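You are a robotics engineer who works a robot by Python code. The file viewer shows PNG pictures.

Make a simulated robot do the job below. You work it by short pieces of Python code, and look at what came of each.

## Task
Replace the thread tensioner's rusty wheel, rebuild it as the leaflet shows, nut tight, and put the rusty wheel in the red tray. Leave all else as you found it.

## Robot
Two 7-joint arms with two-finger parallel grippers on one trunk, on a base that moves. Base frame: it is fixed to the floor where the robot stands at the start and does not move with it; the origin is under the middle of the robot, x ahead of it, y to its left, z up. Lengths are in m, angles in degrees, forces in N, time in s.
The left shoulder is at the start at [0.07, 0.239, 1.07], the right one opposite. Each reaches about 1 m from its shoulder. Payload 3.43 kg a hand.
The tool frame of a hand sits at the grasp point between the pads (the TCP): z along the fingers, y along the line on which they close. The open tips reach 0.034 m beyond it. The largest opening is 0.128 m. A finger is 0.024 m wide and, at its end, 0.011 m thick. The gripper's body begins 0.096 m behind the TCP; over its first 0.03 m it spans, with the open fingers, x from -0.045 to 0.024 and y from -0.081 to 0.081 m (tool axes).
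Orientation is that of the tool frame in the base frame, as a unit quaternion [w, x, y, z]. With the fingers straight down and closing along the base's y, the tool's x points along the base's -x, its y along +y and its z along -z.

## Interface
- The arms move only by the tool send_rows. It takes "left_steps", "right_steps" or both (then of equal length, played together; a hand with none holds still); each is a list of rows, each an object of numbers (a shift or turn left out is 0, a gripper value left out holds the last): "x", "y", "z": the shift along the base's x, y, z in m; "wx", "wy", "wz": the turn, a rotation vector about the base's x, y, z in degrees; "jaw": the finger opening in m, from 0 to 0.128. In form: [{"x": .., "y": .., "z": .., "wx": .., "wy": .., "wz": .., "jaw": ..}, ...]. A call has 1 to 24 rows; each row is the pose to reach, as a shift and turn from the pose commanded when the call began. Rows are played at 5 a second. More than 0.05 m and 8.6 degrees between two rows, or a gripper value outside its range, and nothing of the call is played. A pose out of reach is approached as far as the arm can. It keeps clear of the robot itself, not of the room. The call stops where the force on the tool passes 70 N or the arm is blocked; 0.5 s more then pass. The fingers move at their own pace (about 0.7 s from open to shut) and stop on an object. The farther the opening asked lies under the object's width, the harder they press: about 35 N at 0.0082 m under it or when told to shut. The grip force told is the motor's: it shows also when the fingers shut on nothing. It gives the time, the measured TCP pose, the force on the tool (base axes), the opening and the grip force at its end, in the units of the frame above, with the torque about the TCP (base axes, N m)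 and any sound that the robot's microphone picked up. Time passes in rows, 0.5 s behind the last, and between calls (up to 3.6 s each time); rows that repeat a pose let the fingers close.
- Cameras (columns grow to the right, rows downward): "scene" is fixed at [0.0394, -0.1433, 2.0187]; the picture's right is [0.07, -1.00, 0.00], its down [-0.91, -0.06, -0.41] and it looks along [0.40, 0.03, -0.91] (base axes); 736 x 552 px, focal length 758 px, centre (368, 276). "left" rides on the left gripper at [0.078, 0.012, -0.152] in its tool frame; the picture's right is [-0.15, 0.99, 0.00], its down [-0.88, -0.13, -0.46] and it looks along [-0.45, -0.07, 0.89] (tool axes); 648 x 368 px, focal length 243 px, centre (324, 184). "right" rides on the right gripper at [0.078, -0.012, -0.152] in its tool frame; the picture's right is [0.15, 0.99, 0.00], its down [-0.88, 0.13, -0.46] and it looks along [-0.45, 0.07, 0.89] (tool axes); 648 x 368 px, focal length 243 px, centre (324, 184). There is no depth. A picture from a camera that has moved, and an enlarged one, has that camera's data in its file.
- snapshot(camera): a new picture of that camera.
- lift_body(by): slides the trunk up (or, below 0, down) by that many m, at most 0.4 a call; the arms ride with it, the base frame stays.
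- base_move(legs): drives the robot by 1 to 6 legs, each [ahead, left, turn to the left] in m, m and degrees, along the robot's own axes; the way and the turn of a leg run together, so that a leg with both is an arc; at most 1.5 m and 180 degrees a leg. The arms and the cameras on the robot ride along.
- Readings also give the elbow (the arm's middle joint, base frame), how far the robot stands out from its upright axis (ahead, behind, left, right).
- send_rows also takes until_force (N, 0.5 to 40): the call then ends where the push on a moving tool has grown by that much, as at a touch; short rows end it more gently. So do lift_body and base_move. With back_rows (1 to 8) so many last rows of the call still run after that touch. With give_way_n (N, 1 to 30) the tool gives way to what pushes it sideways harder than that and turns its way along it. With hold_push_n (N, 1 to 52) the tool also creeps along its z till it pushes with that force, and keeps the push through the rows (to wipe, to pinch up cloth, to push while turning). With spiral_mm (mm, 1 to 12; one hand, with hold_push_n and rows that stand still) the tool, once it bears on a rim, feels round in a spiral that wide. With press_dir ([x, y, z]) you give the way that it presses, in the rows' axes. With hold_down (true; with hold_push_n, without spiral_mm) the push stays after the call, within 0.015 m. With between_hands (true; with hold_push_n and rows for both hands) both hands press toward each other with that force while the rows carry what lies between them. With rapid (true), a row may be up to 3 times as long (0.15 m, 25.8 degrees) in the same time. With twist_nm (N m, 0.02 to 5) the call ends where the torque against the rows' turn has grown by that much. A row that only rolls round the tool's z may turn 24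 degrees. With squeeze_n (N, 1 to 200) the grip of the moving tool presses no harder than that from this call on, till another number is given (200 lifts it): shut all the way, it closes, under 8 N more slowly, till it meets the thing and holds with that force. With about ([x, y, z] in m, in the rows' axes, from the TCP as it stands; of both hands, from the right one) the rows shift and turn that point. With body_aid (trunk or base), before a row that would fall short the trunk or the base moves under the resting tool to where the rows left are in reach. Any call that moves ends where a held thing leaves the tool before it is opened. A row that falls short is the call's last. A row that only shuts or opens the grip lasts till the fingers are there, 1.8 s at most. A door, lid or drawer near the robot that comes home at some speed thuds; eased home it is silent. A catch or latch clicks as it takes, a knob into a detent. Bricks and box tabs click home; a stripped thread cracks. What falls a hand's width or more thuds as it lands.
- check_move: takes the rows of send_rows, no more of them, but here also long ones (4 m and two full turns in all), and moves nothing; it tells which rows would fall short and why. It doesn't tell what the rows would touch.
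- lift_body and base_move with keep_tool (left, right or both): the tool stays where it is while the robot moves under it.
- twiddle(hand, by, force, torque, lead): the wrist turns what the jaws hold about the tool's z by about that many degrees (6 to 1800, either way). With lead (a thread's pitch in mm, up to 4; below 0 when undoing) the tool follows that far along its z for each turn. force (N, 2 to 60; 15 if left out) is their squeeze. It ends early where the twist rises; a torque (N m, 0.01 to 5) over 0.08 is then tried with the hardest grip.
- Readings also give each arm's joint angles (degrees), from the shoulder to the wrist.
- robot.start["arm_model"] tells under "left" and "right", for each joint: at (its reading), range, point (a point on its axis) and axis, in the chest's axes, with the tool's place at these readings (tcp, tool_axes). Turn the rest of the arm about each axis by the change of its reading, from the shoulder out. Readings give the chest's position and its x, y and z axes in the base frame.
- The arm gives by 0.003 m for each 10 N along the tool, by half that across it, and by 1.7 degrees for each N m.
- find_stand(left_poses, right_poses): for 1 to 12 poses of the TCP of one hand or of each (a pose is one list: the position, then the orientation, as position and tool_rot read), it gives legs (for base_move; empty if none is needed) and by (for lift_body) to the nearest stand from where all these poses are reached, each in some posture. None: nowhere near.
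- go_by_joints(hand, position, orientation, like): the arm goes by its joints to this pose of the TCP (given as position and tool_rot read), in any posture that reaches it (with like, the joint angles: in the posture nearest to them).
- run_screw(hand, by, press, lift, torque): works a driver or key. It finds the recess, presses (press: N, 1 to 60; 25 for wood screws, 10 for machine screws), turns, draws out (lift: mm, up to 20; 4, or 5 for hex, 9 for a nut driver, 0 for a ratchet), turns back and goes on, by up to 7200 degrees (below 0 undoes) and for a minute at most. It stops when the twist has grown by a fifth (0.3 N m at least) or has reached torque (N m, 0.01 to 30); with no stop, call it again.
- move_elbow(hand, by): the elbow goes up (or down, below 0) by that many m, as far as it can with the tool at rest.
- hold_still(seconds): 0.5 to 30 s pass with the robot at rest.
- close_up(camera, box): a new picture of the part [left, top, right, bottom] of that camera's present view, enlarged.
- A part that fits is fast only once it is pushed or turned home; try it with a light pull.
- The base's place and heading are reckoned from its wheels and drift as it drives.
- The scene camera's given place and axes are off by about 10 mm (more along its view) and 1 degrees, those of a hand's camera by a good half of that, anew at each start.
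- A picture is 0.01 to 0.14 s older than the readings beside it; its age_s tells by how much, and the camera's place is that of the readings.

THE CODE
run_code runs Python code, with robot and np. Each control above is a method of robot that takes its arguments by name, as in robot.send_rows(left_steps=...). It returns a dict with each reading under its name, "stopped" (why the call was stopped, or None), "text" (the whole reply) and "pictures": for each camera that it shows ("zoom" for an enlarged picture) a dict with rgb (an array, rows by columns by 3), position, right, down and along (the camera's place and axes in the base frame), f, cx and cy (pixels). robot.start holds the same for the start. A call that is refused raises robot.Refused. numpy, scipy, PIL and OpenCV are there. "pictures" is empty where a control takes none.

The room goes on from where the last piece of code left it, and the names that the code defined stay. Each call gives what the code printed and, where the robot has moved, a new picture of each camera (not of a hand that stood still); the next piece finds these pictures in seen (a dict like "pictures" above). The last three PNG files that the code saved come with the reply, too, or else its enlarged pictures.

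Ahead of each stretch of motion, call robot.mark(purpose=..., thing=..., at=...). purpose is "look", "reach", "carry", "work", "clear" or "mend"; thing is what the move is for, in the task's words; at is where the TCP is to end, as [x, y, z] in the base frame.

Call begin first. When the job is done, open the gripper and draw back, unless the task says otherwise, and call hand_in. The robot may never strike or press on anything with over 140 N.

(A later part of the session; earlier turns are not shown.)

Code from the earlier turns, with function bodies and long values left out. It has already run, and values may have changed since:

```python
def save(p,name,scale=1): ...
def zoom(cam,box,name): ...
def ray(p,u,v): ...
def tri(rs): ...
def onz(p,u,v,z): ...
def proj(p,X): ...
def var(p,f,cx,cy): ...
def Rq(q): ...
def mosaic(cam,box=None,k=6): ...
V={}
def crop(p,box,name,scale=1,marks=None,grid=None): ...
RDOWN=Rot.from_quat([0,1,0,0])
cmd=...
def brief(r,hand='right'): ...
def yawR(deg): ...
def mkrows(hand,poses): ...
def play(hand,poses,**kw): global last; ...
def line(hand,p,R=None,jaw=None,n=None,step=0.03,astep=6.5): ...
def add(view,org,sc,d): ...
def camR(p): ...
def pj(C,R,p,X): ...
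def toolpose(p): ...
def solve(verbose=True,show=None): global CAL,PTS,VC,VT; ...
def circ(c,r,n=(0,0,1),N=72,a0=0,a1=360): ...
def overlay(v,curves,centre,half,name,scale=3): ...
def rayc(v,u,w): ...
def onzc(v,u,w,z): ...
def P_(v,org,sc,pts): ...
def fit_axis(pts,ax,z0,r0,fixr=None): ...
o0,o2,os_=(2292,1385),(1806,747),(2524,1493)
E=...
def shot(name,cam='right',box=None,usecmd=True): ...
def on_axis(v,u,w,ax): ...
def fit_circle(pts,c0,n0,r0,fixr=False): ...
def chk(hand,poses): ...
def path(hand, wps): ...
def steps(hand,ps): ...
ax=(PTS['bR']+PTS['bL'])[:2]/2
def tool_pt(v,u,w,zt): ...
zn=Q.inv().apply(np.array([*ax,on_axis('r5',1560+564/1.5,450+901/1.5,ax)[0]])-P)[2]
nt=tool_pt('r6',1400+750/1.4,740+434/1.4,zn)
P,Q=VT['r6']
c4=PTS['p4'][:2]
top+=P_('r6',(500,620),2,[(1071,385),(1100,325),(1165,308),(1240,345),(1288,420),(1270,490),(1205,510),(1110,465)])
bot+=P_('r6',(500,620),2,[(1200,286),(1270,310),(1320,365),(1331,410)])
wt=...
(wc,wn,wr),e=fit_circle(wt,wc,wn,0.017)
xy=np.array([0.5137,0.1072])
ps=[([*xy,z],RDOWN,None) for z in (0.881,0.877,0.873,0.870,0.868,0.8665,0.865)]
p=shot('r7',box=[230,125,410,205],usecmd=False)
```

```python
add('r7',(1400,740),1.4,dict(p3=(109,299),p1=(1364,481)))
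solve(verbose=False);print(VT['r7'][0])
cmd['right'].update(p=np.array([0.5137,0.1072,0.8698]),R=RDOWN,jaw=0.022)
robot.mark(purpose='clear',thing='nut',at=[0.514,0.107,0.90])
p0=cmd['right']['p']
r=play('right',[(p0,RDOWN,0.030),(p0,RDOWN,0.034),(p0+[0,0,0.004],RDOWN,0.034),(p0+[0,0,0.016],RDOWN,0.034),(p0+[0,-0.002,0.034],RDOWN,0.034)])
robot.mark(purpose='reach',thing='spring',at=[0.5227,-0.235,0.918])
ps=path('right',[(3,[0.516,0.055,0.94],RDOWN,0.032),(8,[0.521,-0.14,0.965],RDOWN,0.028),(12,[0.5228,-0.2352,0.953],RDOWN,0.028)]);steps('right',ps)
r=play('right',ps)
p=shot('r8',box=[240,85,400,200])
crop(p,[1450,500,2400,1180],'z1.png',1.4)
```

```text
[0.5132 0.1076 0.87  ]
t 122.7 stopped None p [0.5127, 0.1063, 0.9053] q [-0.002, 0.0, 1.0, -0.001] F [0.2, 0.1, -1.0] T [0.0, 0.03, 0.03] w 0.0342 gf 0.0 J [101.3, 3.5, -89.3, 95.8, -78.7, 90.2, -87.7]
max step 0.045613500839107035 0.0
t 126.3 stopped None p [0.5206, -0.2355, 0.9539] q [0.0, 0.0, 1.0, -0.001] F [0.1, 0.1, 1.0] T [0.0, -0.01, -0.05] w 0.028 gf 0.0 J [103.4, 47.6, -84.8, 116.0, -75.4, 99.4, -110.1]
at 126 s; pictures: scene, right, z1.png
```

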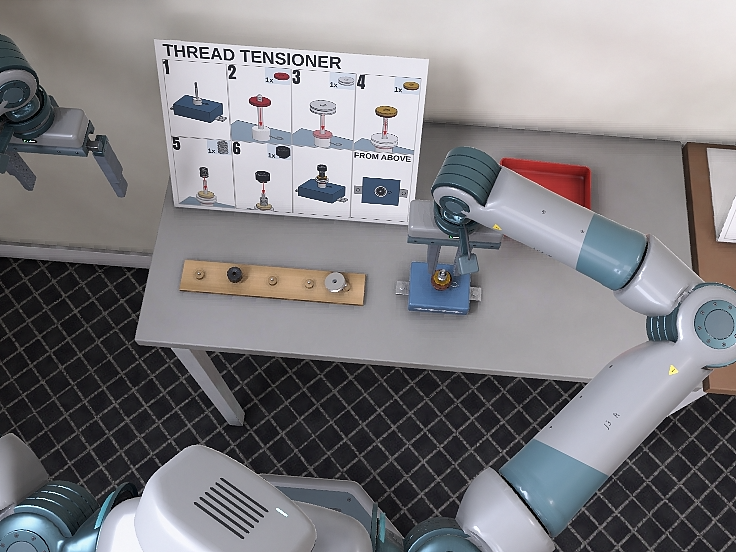

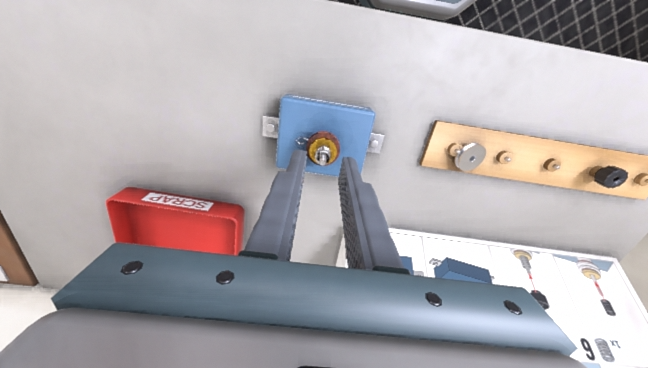

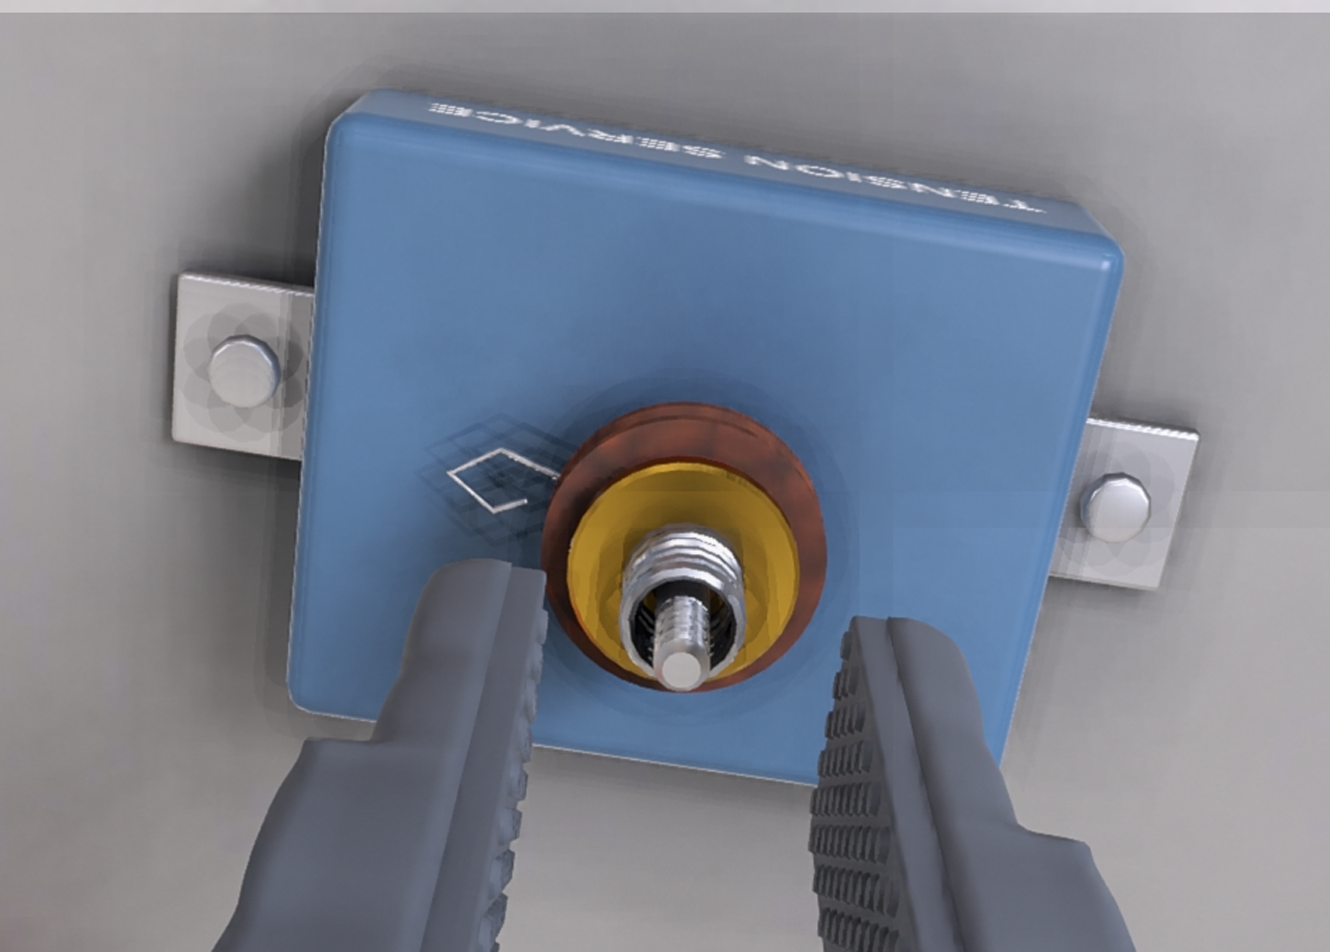

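```python
o8=(1450,500)
add('r8',o8,1.4,dict(bR=(244,372),bL=(1117,509),h0=(448,473),hn=(502,450),hf=(494,512),tRn=(180,275),tRf=(173,440),tLn=(1199,434),tLf=(1159,588),post=(681,669)))
add('r2',o2,3.4,dict(post=(443,712)))
PTS['post']=np.array([*ax,0.908])
solve(show=['post','nut'])
ax=(PTS['bR']+PTS['bL'])[:2]/2
for k in ('wheel_bot','wheel_top','brass_top','felt_bot','spring_bot','boss_bot'): print(k,fit_axis(E[k],ax,0.88,0.012))
print('spring top',fit_axis(P_('r8',o8,1.4,[(618,622),(635,582),(682,560),(728,582),(747,622),(730,662),(637,664)]),ax,0.9,0.0066))
print('brass top',fit_axis(P_('r8',o8,1.4,[(567,577),(600,500),(682,468),(765,502),(796,577),(760,655),(605,655)]),ax,0.88,0.013))
print('wheel top',fit_axis(P_('r8',o8,1.4,[(541,550),(585,455),(682,416),(785,458),(827,555),(785,650),(585,650)]),ax,0.87,0.017))
P,Q=VT['r8'];print('post in tool',Q.inv().apply(PTS['post']-P)*1e3)
```

```text
cam t mm [ 1.4783 -0.5845  0.6839] [0.2139 0.375  0.7996] rot deg [ 0.215  -0.0164 -0.0889] [0.1019 0.0549 0.0638]
scene [ 3.9093 -0.2837 -5.9533] [-1.2928  0.1179 -0.8364] fw [-0.2989  0.7998  0.1906 -0.4031 -0.1699]
r0 [ 0.3609 -0.3788  1.0068] [ 0.0273  0.078  -0.0332] cmd None
r1 [ 0.499  -0.2644  0.996 ] [ 0.1333 -0.2265 -0.0227] cmd [ 0.5   -0.265  0.995]
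r2 [ 0.523  -0.2345  0.9589] [ 0.1399  0.099  -0.0445] cmd [ 0.524  -0.2345  0.958 ]
r3 [ 0.5222 -0.2342  0.9337] [-0.0811  0.1071 -0.0112] cmd [ 0.5231 -0.2349  0.933 ]
r4 [ 0.5218 -0.2348  0.9356] [ 0.1798  0.5142 -0.3269] cmd None
r5 [ 0.5217 -0.235   0.943 ] [ 0.0114  1.2058 39.3718] cmd None
r6 [0.5153 0.1063 0.8846] [-0.0051  0.126   0.0687] cmd [0.5152 0.106  0.884 ]
r7 [0.5132 0.1075 0.87  ] [0.014  0.1912 0.0896] cmd None
r8 [ 0.5217 -0.2346  0.9532] [-0.164  -0.0159  0.0835] cmd [ 0.5228 -0.2352  0.953 ]
nut [ 0.5222 -0.2348  0.9139] [0.4376 0.2684 0.8832]
post [ 0.5221 -0.2348  0.9089] [0.4832 0.2729 1.0766]
rms 0.5560098157303737 max 2.3399612509987833 ('r0', 'tRn', 2118.6666666666665, 1312.6666666666667) fingers [ 0.1  0.6 -0.9  0.2  0.2 -0.6 -0.2  1.8  1.6  1.2 -1.6 -3.6 -0.  -1.2
 -0.5  0.5  0.4  0.8 -0.2 -0.9  0.9  0.8  0.6 -0.7]
wheel_bot (array([0.866 , 0.0168]), np.float64(0.11728122482316831))
wheel_top (array([0.8737, 0.0171]), np.float64(0.2109229644419902))
brass_top (array([0.8795, 0.0133]), np.float64(0.3982909886210239))
felt_bot (array([0.8743, 0.0129]), np.float64(0.18575761859790862))
spring_bot (array([0.8805, 0.0066]), np.float64(0.09095692718936566))
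boss_bot (array([0.8481, 0.0107]), np.float64(0.14924900825985515))
spring top (array([0.8952, 0.007 ]), np.float64(0.10641469965718955))
brass top (array([0.8809, 0.0132]), np.float64(0.1669319888456355))
wheel top (array([0.8734, 0.0169]), np.float64(0.06099163124074113))
post in tool [-0.3954 -0.1568 44.298 ]
at 126 s; pictures: none, as the robot has not moved
```

```python
G=np.array([0.5231,-0.2353,0.917])
ps=line('right',G,RDOWN,0.022,n=5)+[(G,RDOWN,0.0)]
r=play('right',ps,squeeze_n=8)
print(r['text'].split('chest axes')[1])
p=shot('r9',box=[240,95,400,205])
crop(p,[1450,560,2400,1230],'z1.png',1.4)
```

```text
t 128.7 stopped None p [0.523, -0.233, 0.9179] q [-0.003, -0.001, 1.0, -0.001] F [-0.1, 0.2, 0.5] T [0.01, -0.03, -0.02] w 0.0133 gf 7.8 J [99.8, 48.0, -85.9, 117.2, -78.9, 97.3, -110.0]
: [[1.0, 0.0, -0.0039], [0.0, 1.0, -0.0002], [0.0039, 0.0002, 1.0]]
at 129 s; pictures: scene, right, z1.png
```

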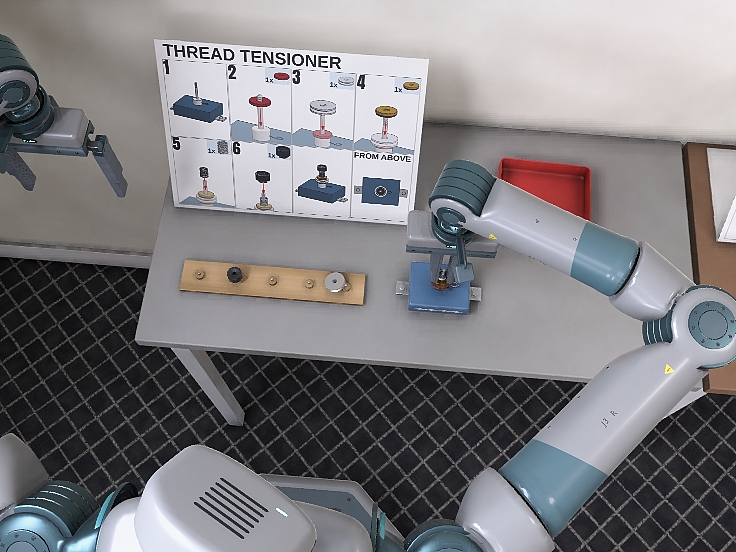

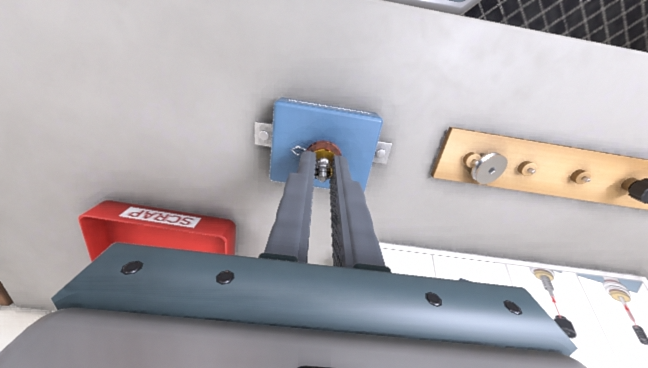

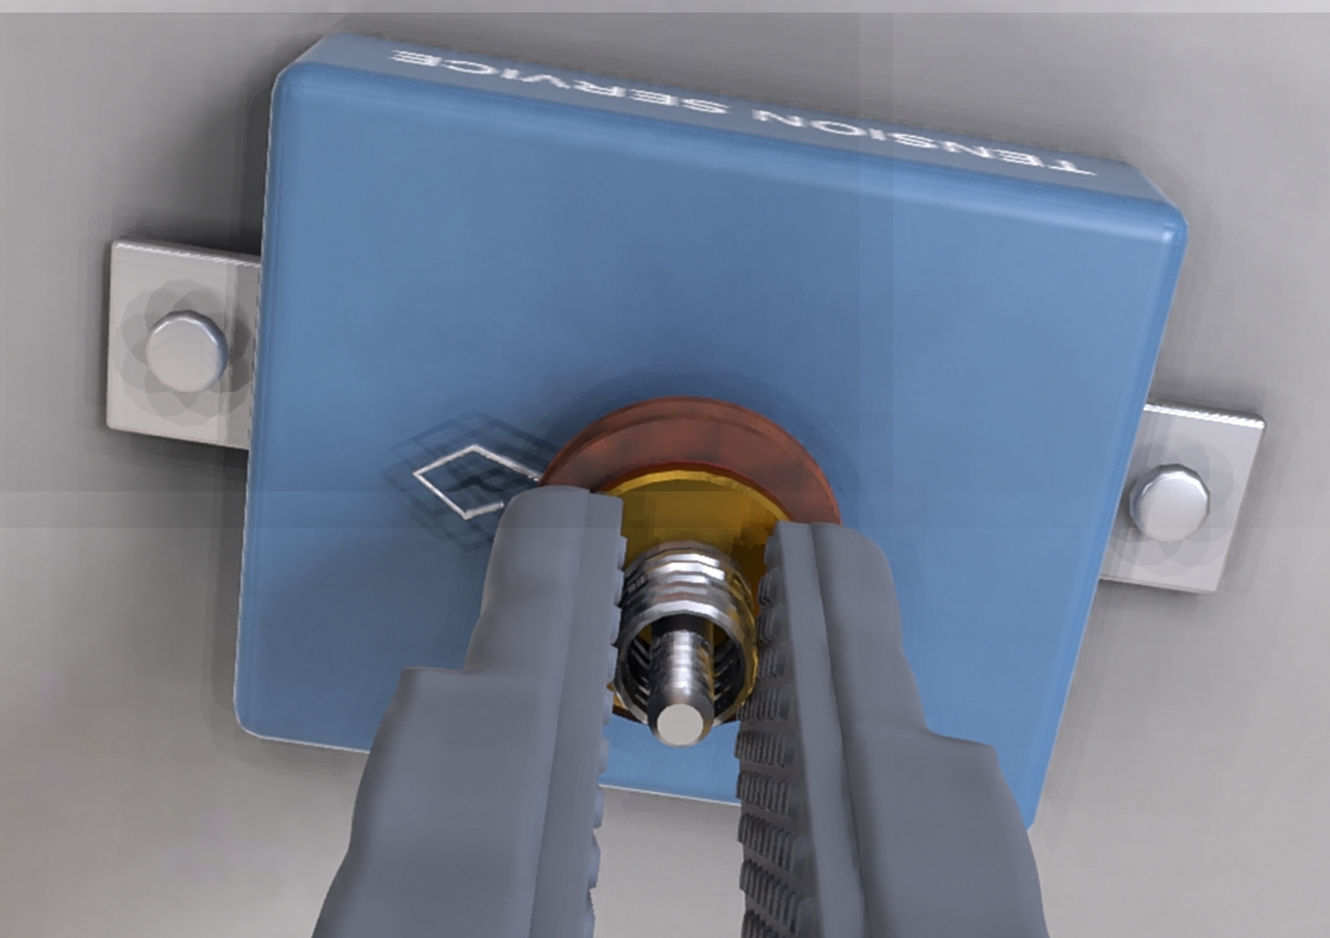

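```python
add('r9',(1450,560),1.4,dict(bR=(187,353),bL=(1170,504),h0=(416,474),hn=(474,447),hf=(466,516),tRn=(113,242),tRf=(107,428),tLn=(1265,420),tLf=(1216,592),post=(680,724)))
robot.mark(purpose='carry',thing='spring',at=[0.515,0.0455,0.8695])
p0=cmd['right']['p']
ps=path('right',[(2,p0+[0,0,0.010],RDOWN,None),(6,p0+[0,0,0.043],RDOWN,None),(8,[0.522,-0.20,0.968],RDOWN,None),(13,[0.516,-0.02,0.925],RDOWN,None),(16,[0.515,0.041,0.895],RDOWN,None),(18,[0.515,0.0455,0.886],RDOWN,None)]);steps('right',ps)
r=play('right',ps)
p=shot('r10',box=[160,110,470,200])
crop(p,[1400,740,2500,1200],'z3.png',1.4)
crop(p,[900,640,1500,1000],'z2.png',2)
```

```text
max step 0.04308806385836573 0.0
t 133.5 stopped None p [0.5131, 0.0461, 0.8856] q [-0.001, -0.001, 1.0, -0.001] F [0.4, -0.7, 0.2] T [-0.02, 0.01, 0.01] w 0.0134 gf 8.0 J [99.7, 11.5, -90.0, 103.6, -80.5, 89.6, -88.0]
at 134 s; pictures: scene, right, z3.png, z2.png
```

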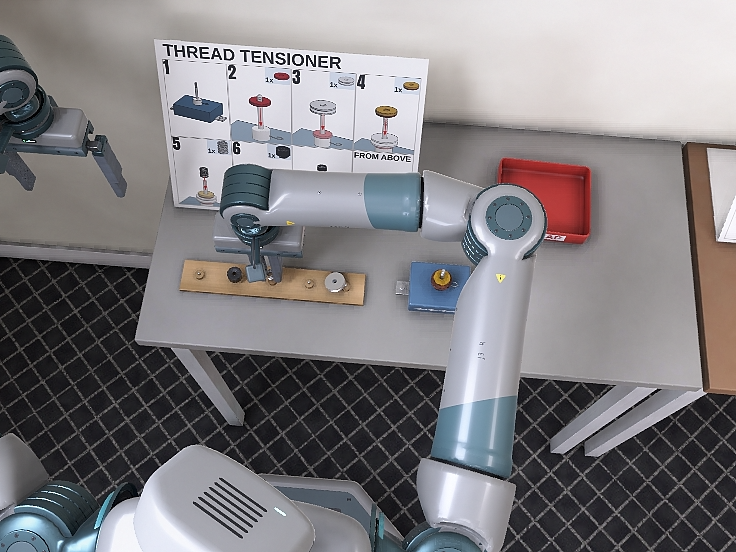

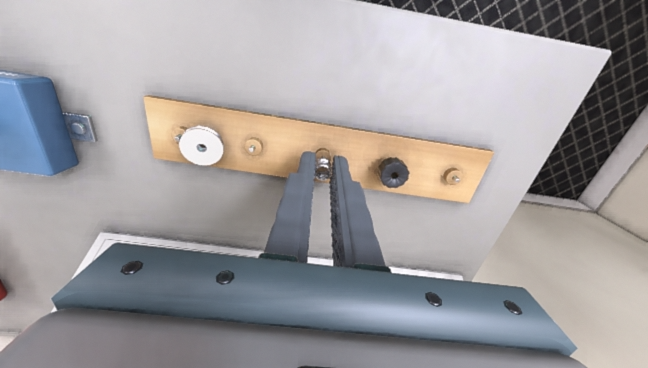

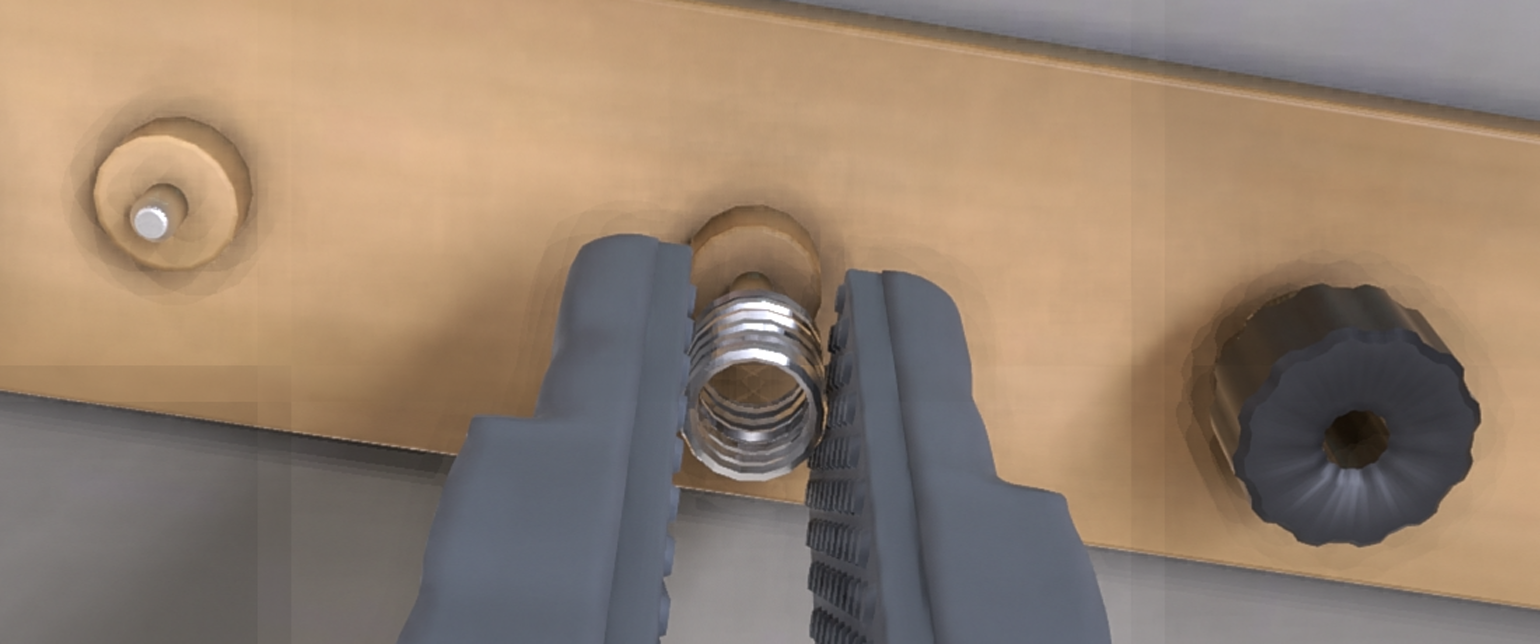

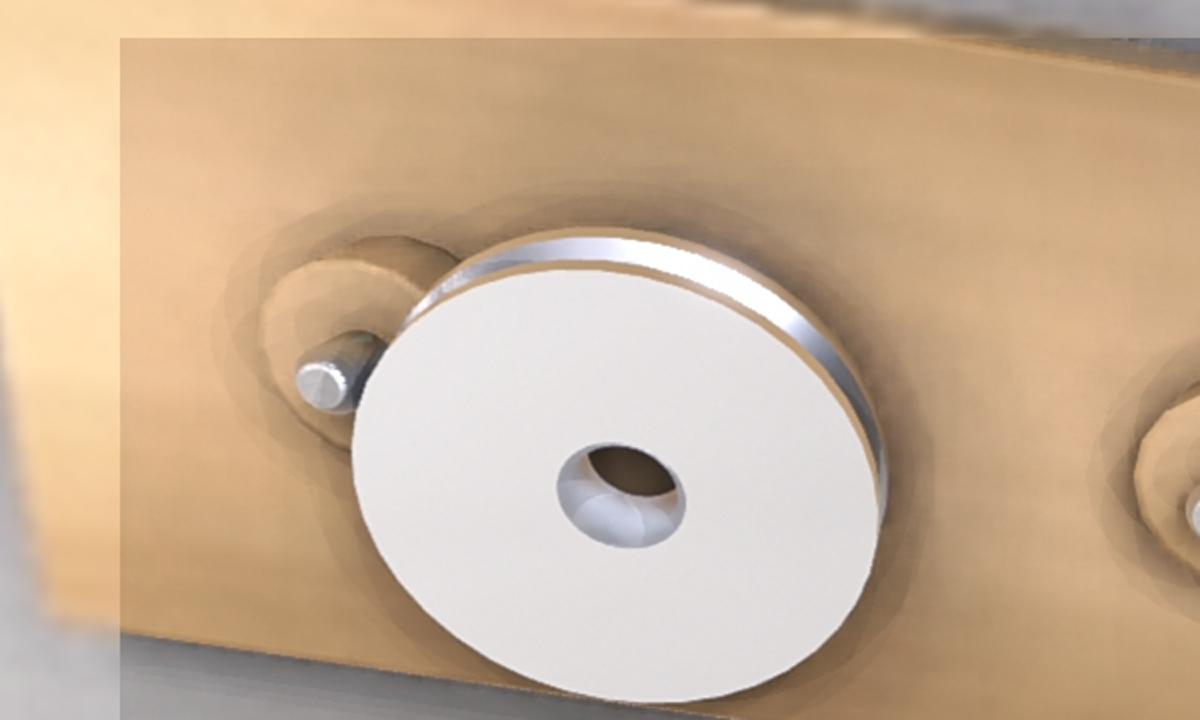

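```python
add('r10',(1400,740),1.4,dict(p4=(149,222)));add('r10',(900,640),2,dict(p5=(321,385)))
crop(V['r10'],[2600,960,2860,1160],'z1.png',4,[pj(*VC['r6'],V['r6'],PTS['p1'])])
```

```text
at 134 s; pictures: z1.png
```

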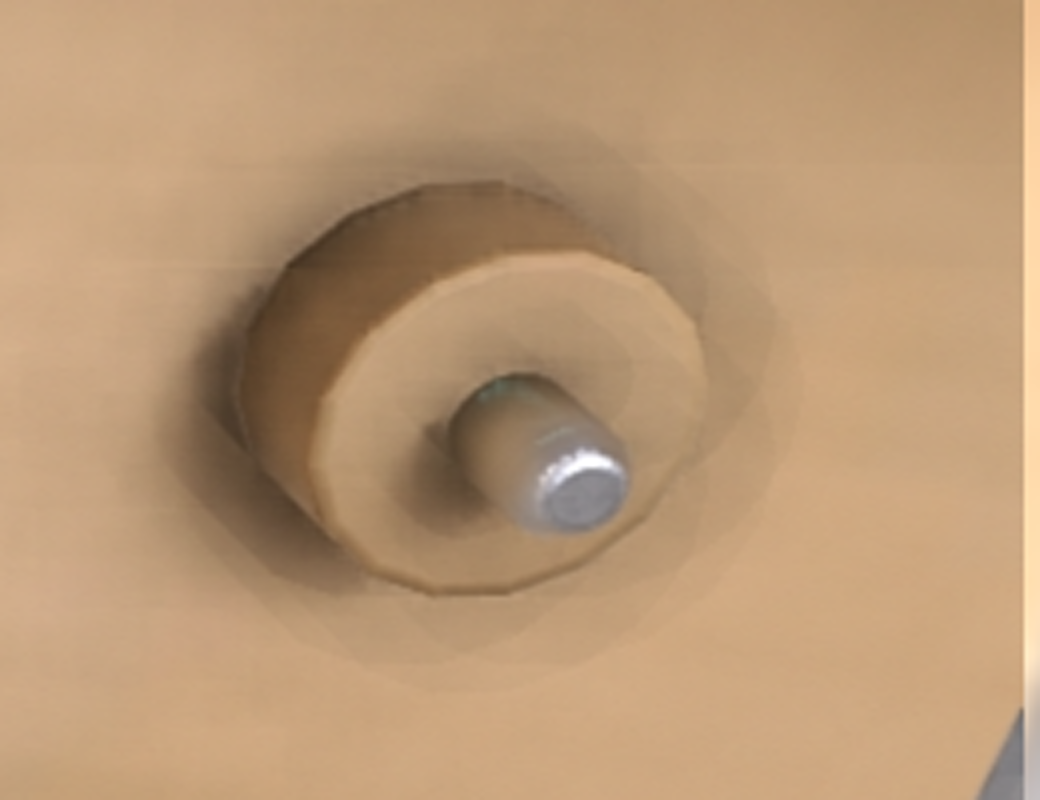

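```python
add('r10',(2600,960),4,dict(p1=(585,497)))
solve(verbose=False);ax=(PTS['bR']+PTS['bL'])[:2]/2
for v in ('r9','r10'): print(v,VT[v][0],(VT[v][1]*RDOWN.inv()).as_rotvec(degrees=True),V[v]['cmd'])
P,Q=VT['r9'];zs=Q.inv().apply(np.array([*ax,0.896])-P)[2]
st_=tool_pt('r10',1400+753/1.4,740+416/1.4,zs);print('spring top in tool',st_*1e3,'axis at grasp',Q.inv().apply(np.array([*ax,0.896])-P)*1e3)
P,Q=VT['r10'];sb=P+Q.apply(st_+[0,0,0.016]);print('spring bottom',sb,'peg',PTS['p3'])
print('nut top on peg',onzc('r10',1400+1356/1.4,740+439/1.4,0.8495),PTS['p2'])
wt+=P_('r10',(900,640),2,[(352,455),(372,375),(450,300),(570,269),(700,292),(810,362),(868,450),(878,520),(850,610),(770,680),(660,702),(540,680),(440,620),(375,540)])
(wc,wn,wr),e=fit_circle(wt,wc,wn,0.017)
print(wc,wn,wr,e,'tilt',np.degrees(np.arccos(wn[2])),'dir',np.degrees(np.arctan2(wn[1],wn[0])))
```

```text
r9 [ 0.5231 -0.2345  0.9173] [-0.1965  0.3236  0.1197] [ 0.5231 -0.2353  0.917 ]
r10 [0.5149 0.046  0.8855] [-0.1203  0.117   0.1165] [0.515  0.0455 0.886 ]
spring top in tool [ 0.6909 -0.0297 21.3071] axis at grasp [ 0.95   -0.1893 21.3071]
spring bottom [0.5141 0.0459 0.8482] peg [0.5139 0.0455 0.8385]
nut top on peg [0.514  0.1075 0.8495] [0.5142 0.1075 0.8386]
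[ 0.5184 -0.0587  0.8376] [0.0989 0.2498 0.9632] 0.01696103421868964 0.33369166898489905 tilt 15.584400576822016 dir 68.3973269741081
at 134 s; pictures: none, as the robot has not moved
```

```python
xy=np.array([0.5148,0.0451])
ps=[([*xy,z],RDOWN,None) for z in (0.882,0.877,0.873,0.871,0.870,0.8695)]
r=play('right',ps,until_force=3.0)
p=shot('r11',box=[230,125,410,205],usecmd=r['stopped'] is None)
crop(p,[1400,740,2500,1200],'z3.png',1.4);print(toolpose(p)[0])
```

```text
t 134.9 stopped None p [0.5149, 0.0446, 0.8701] q [-0.001, -0.001, 1.0, -0.001] F [0.3, -0.2, 0.4] T [-0.02, 0.01, -0.01] w 0.0134 gf 8.1 J [98.4, 11.6, -90.9, 104.1, -82.0, 88.8, -87.8]
[0.5162 0.0453 0.8695]
at 135 s; pictures: scene, right, z3.png
```

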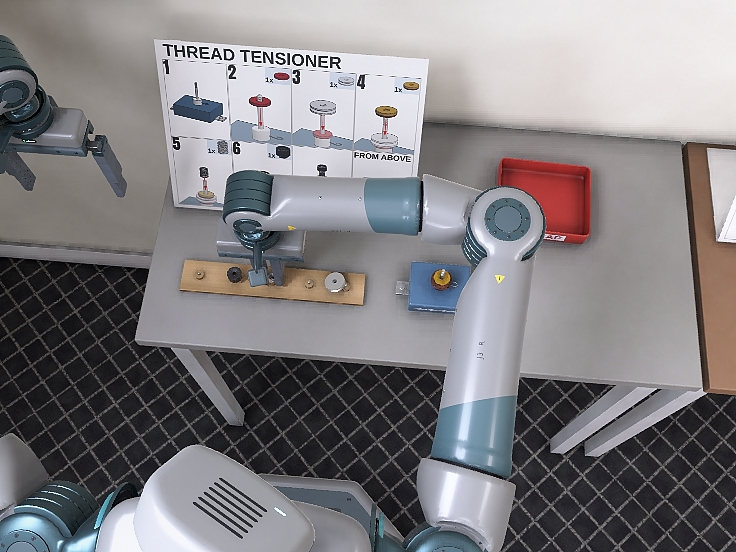

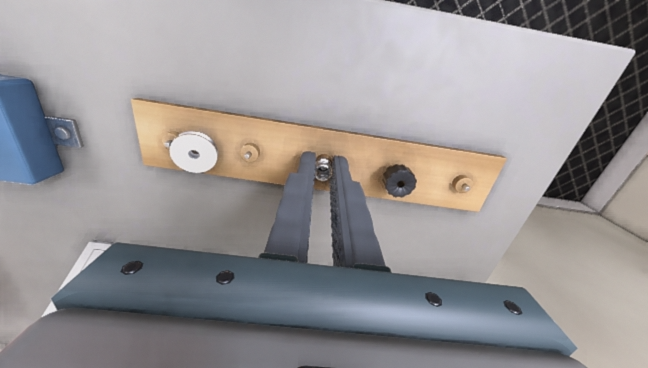

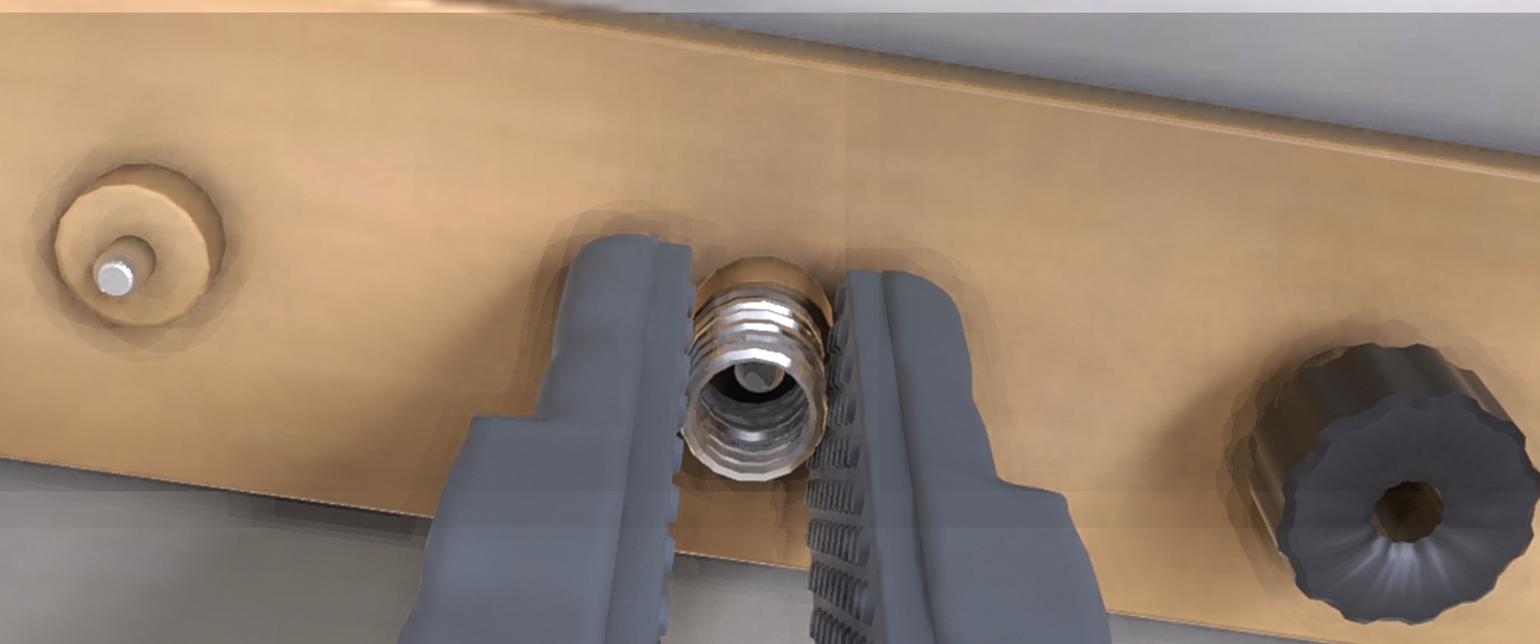

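```python
cmd['right']['jaw']=0.0134
robot.mark(purpose='clear',thing='spring',at=[0.515,0.045,0.90])
p0=cmd['right']['p']
r=play('right',[(p0,RDOWN,0.020),(p0,RDOWN,0.025),(p0+[0,0,0.004],RDOWN,0.026),(p0+[0,0,0.016],RDOWN,0.028),(p0+[0,-0.002,0.034],RDOWN,0.030)])
robot.mark(purpose='reach',thing='brass disc',at=[0.5227,-0.235,0.909])
ps=path('right',[(3,[0.517,-0.005,0.94],RDOWN,0.033),(7,[0.521,-0.16,0.963],RDOWN,0.038),(10,[0.523,-0.2335,0.954],RDOWN,0.038),(12,[0.523,-0.2353,0.935],RDOWN,0.038),(14,[0.523,-0.2353,0.920],RDOWN,0.038)]);steps('right',ps)
r=play('right',ps)
p=shot('r12',box=[240,95,400,205])
crop(p,[1450,560,2400,1230],'z1.png',1.4)
```

```text
t 136.9 stopped None p [0.5137, 0.0437, 0.9052] q [-0.002, -0.001, 1.0, -0.003] F [-0.5, -0.4, 1.5] T [0.0, 0.01, 0.0] w 0.0326 gf 0.0 J [100.9, 11.6, -88.7, 103.0, -78.8, 91.2, -88.5]
max step 0.04481620307270623 0.0
t 140.7 stopped None p [0.5227, -0.2359, 0.9196] q [-0.001, -0.001, 1.0, -0.002] F [-0.5, 0.3, -0.6] T [0.0, -0.03, -0.02] w 0.0373 gf 0.0 J [100.8, 48.1, -86.2, 116.9, -78.2, 97.4, -110.3]
at 141 s; pictures: scene, right, z1.png
```

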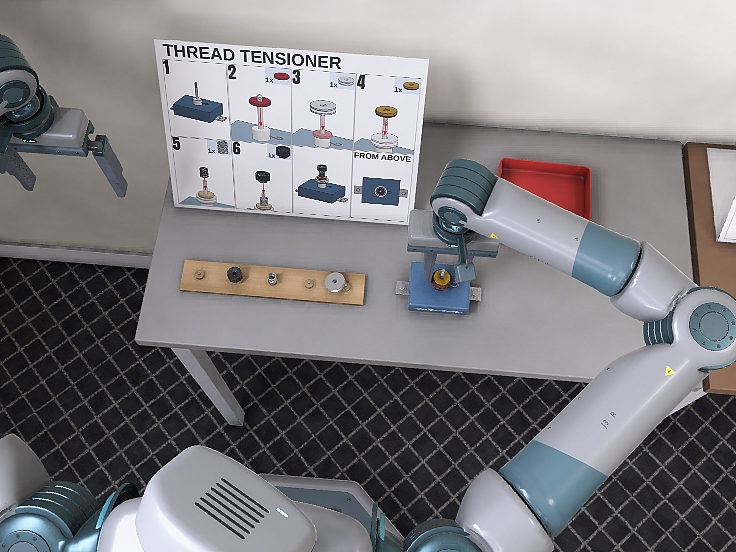

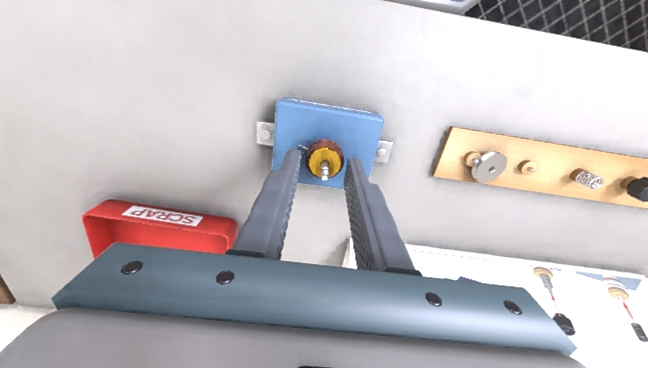

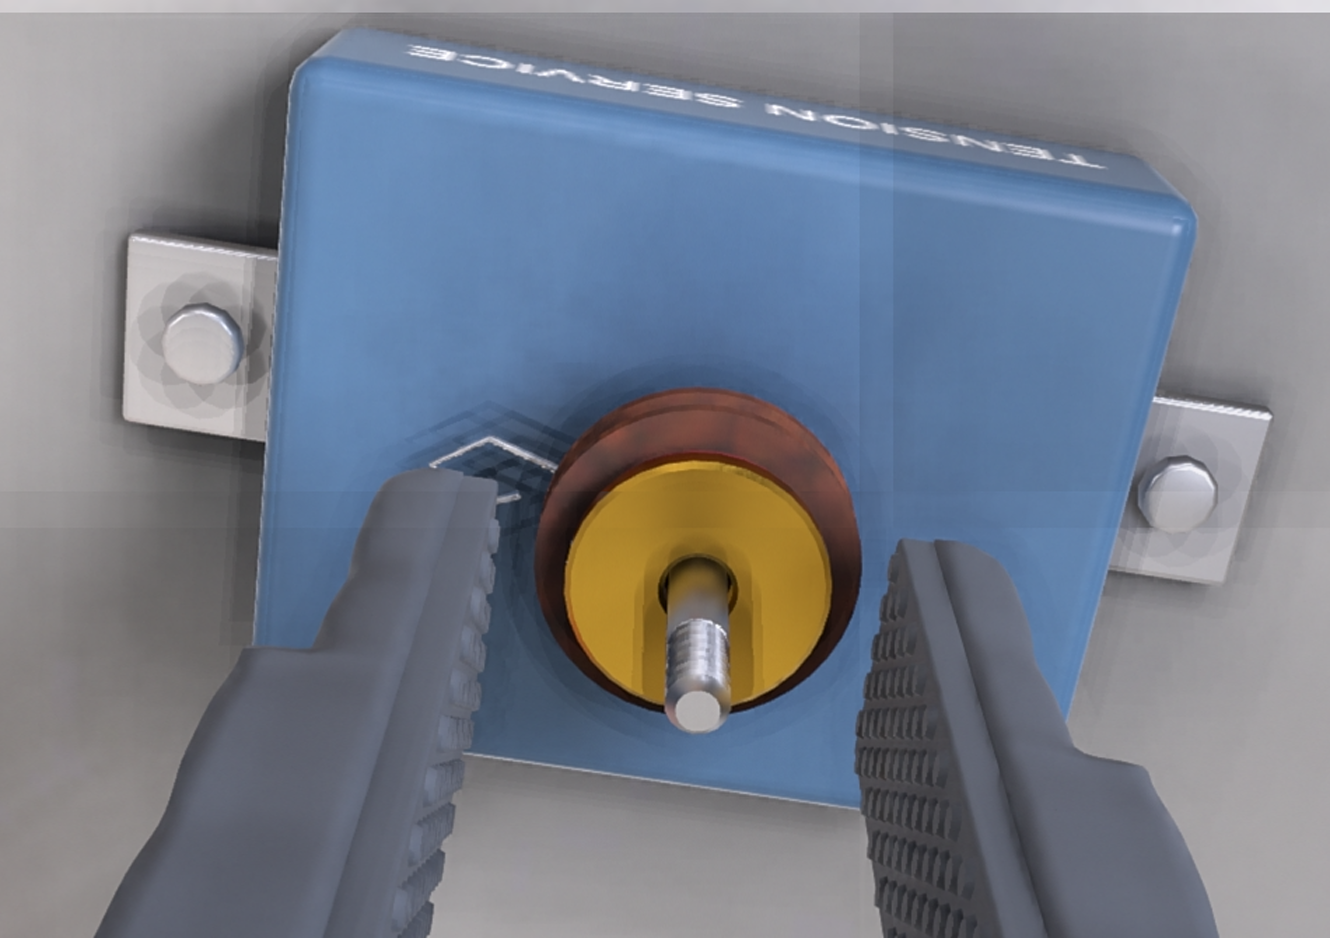

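```python
add('r12',(1450,560),1.4,dict(bR=(203,346),bL=(1178,495),hn=(491,438),tRn=(130,236),tRf=(123,419),tLn=(1273,413),tLf=(1224,584),post=(698,711)))
solve(verbose=False);ax=(PTS['bR']+PTS['bL'])[:2]/2
v='r12';P,Q=VT[v];print(P,(Q*RDOWN.inv()).as_rotvec(degrees=True),V[v]['cmd']);print('axis in tool',Q.inv().apply(np.array([*ax,0.878])-P)*1e3)
print('wheel top',fit_axis(P_(v,(1450,560),1.4,[(535,560),(580,455),(698,403),(815,455),(861,560),(815,665),(585,665)]),ax,0.87,0.017))
print('brass top',fit_axis(P_(v,(1450,560),1.4,[(565,590),(605,500),(698,467),(795,505),(831,590),(790,680),(605,680)]),ax,0.88,0.013))
print('brass hole',fit_axis(P_(v,(1450,560),1.4,[(659,592),(698,555),(738,592)]),ax,0.88,0.004))
z=zoom('scene',[215,245,335,305],'z2.png')
```

```text
[ 0.5234 -0.236   0.9196] [-0.1674  0.2248  0.1191] [ 0.523  -0.2353  0.92  ]
axis in tool [ 1.2751  1.3654 41.6063]
wheel top (array([0.8725, 0.0169]), np.float64(0.15824139732593703))
brass top (array([0.8811, 0.0134]), np.float64(0.07375755826047392))
brass hole (array([0.8806, 0.004 ]), np.float64(0.010352800894649189))
z2.png (552, 736, 3) {'position': array([ 0.0394, -0.1433,  2.0187]), 'right': array([ 0.0655, -0.9978,  0.    ]), 'down': array([-0.9121, -0.0599, -0.4056]), 'along': array([ 0.4047,  0.0266, -0.9141]), 'f': 4650.9, 'cx': 938.4, 'cy': 282.1, 'age_s': 0.038}
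at 141 s; pictures: z2.png
```

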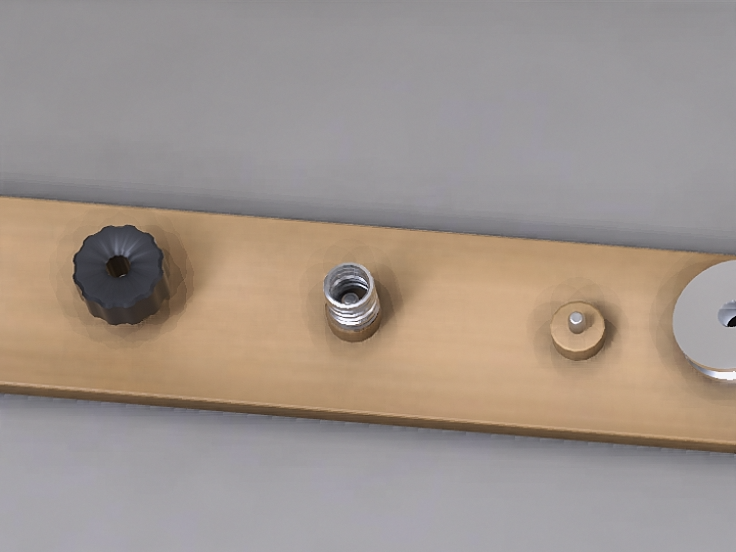

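```python
G=np.array([0.5219,-0.2341,0.9092])
ps=line('right',G,RDOWN,0.034,n=4)+[(G,RDOWN,0.0)]
r=play('right',ps,squeeze_n=12)
p=shot('r13',box=[240,95,400,205])
crop(p,[1450,560,2400,1230],'z1.png',1.4)
```

```text
t 142.8 stopped None p [0.5216, -0.2335, 0.9102] q [-0.001, -0.001, 1.0, -0.003] F [-0.6, -0.5, -0.4] T [-0.01, 0.04, -0.01] w 0.0263 gf 10.1 J [99.8, 48.1, -86.5, 117.7, -79.2, 96.7, -109.7]
at 143 s; pictures: scene, right, z1.png
```

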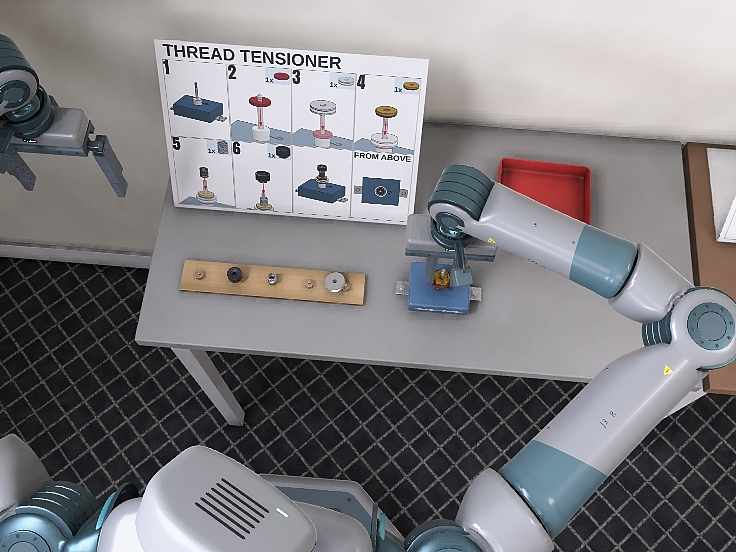

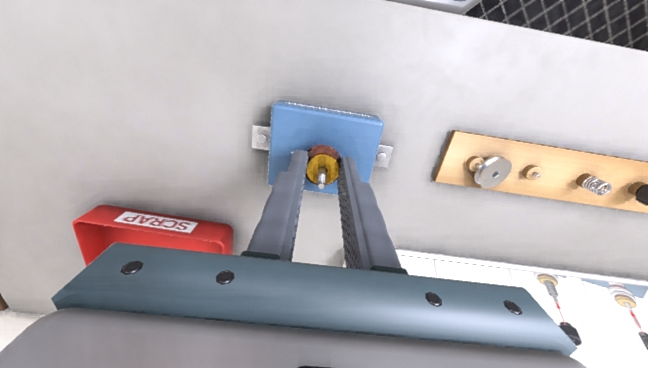

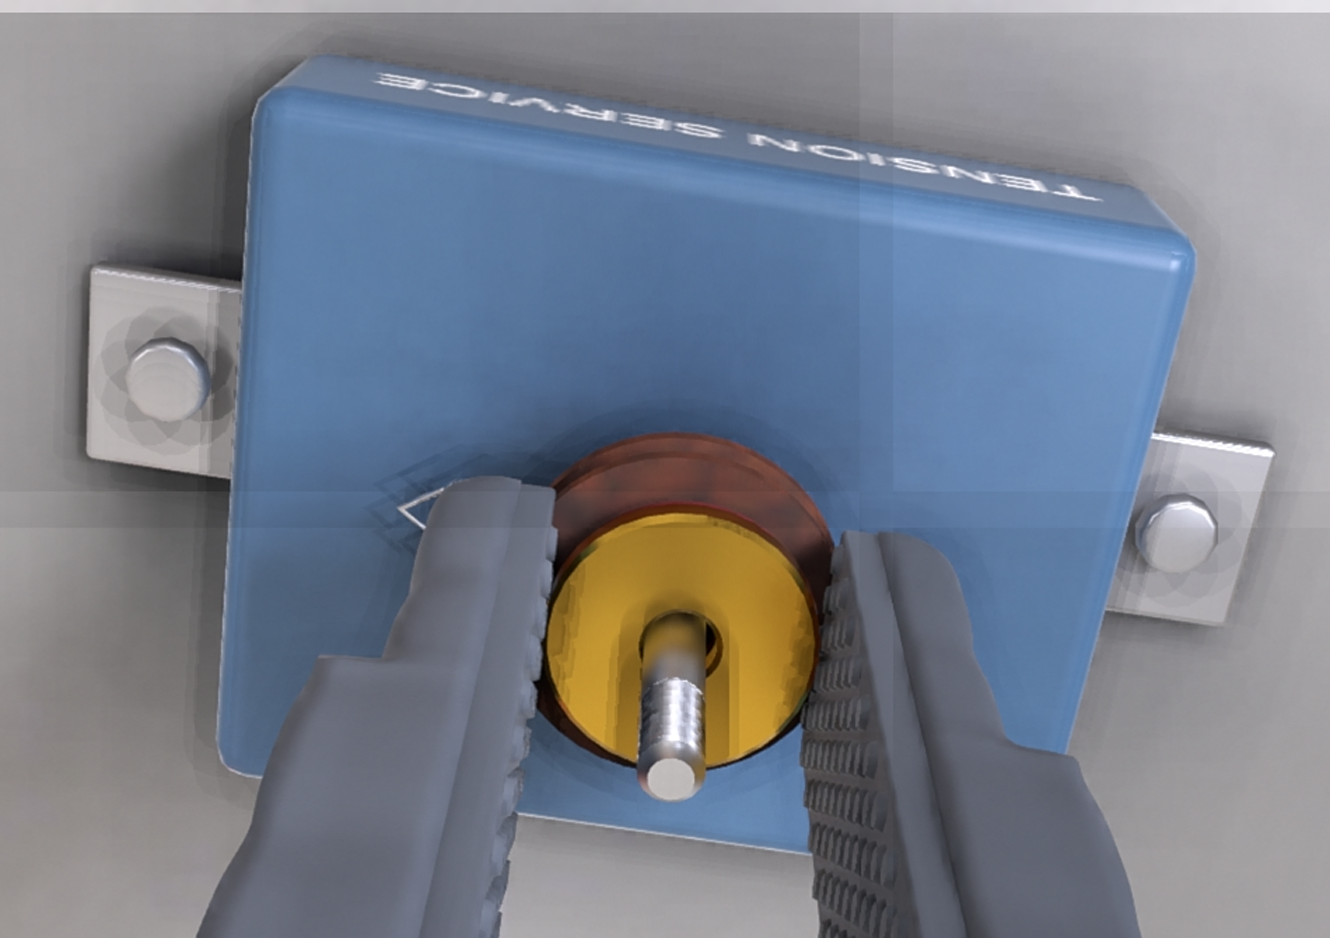

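```python
add('r13',(1450,560),1.4,dict(bR=(168,381),bL=(1178,535),h0=(400,510),tRn=(91,266),tRf=(87,455),tLn=(1274,450),tLf=(1225,625),post=(671,779)))
solve(verbose=False);ax=(PTS['bR']+PTS['bL'])[:2]/2
v='r13';P,Q=VT[v];print(P,V[v]['cmd']);print('axis in tool',Q.inv().apply(np.array([*ax,0.8808])-P)*1e3)
zb=Q.inv().apply(np.array([*ax,0.8808])-P)[2]
print('brass in tool',tool_pt(v,1450+681/1.4,560+648/1.4,zb)*1e3)
robot.mark(purpose='carry',thing='brass disc',at=[0.514,-0.0166,0.868])
p0=cmd['right']['p']+[0,-0.0006,0]
Y=yawR(-60)
ps=path('right',[(2,p0+[0,0,0.006],RDOWN,None),(8,p0+[0,0,0.049],RDOWN,None),(10,[0.521,-0.205,0.966],yawR(-9),None),(15,[0.516,-0.07,0.925],yawR(-43),None),(18,[0.514,-0.021,0.895],yawR(-58),None),(20,[0.514,-0.0168,0.885],Y,None)]);steps('right',ps)
r=play('right',ps)
p=shot('r14',box=[230,40,420,290])
crop(p,[1400,250,2500,1700],'z3.png',0.8)
```

```text
[ 0.5216 -0.2339  0.9093] [ 0.5219 -0.2341  0.9092]
axis in tool [-0.4786 -0.6721 28.5162]
brass in tool [-0.4692 -0.0901 28.5162]
max step 0.032349149820402774 7.435213800335148
t 147.9 stopped None p [0.5147, -0.0155, 0.8868] q [-0.003, 0.498, 0.867, -0.002] F [0.0, -0.2, -0.3] T [-0.03, 0.01, 0.02] w 0.0262 gf 10.6 J [102.3, 19.7, -93.7, 109.9, -78.8, 86.5, -30.9]
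at 148 s; pictures: scene, right, z3.png
```

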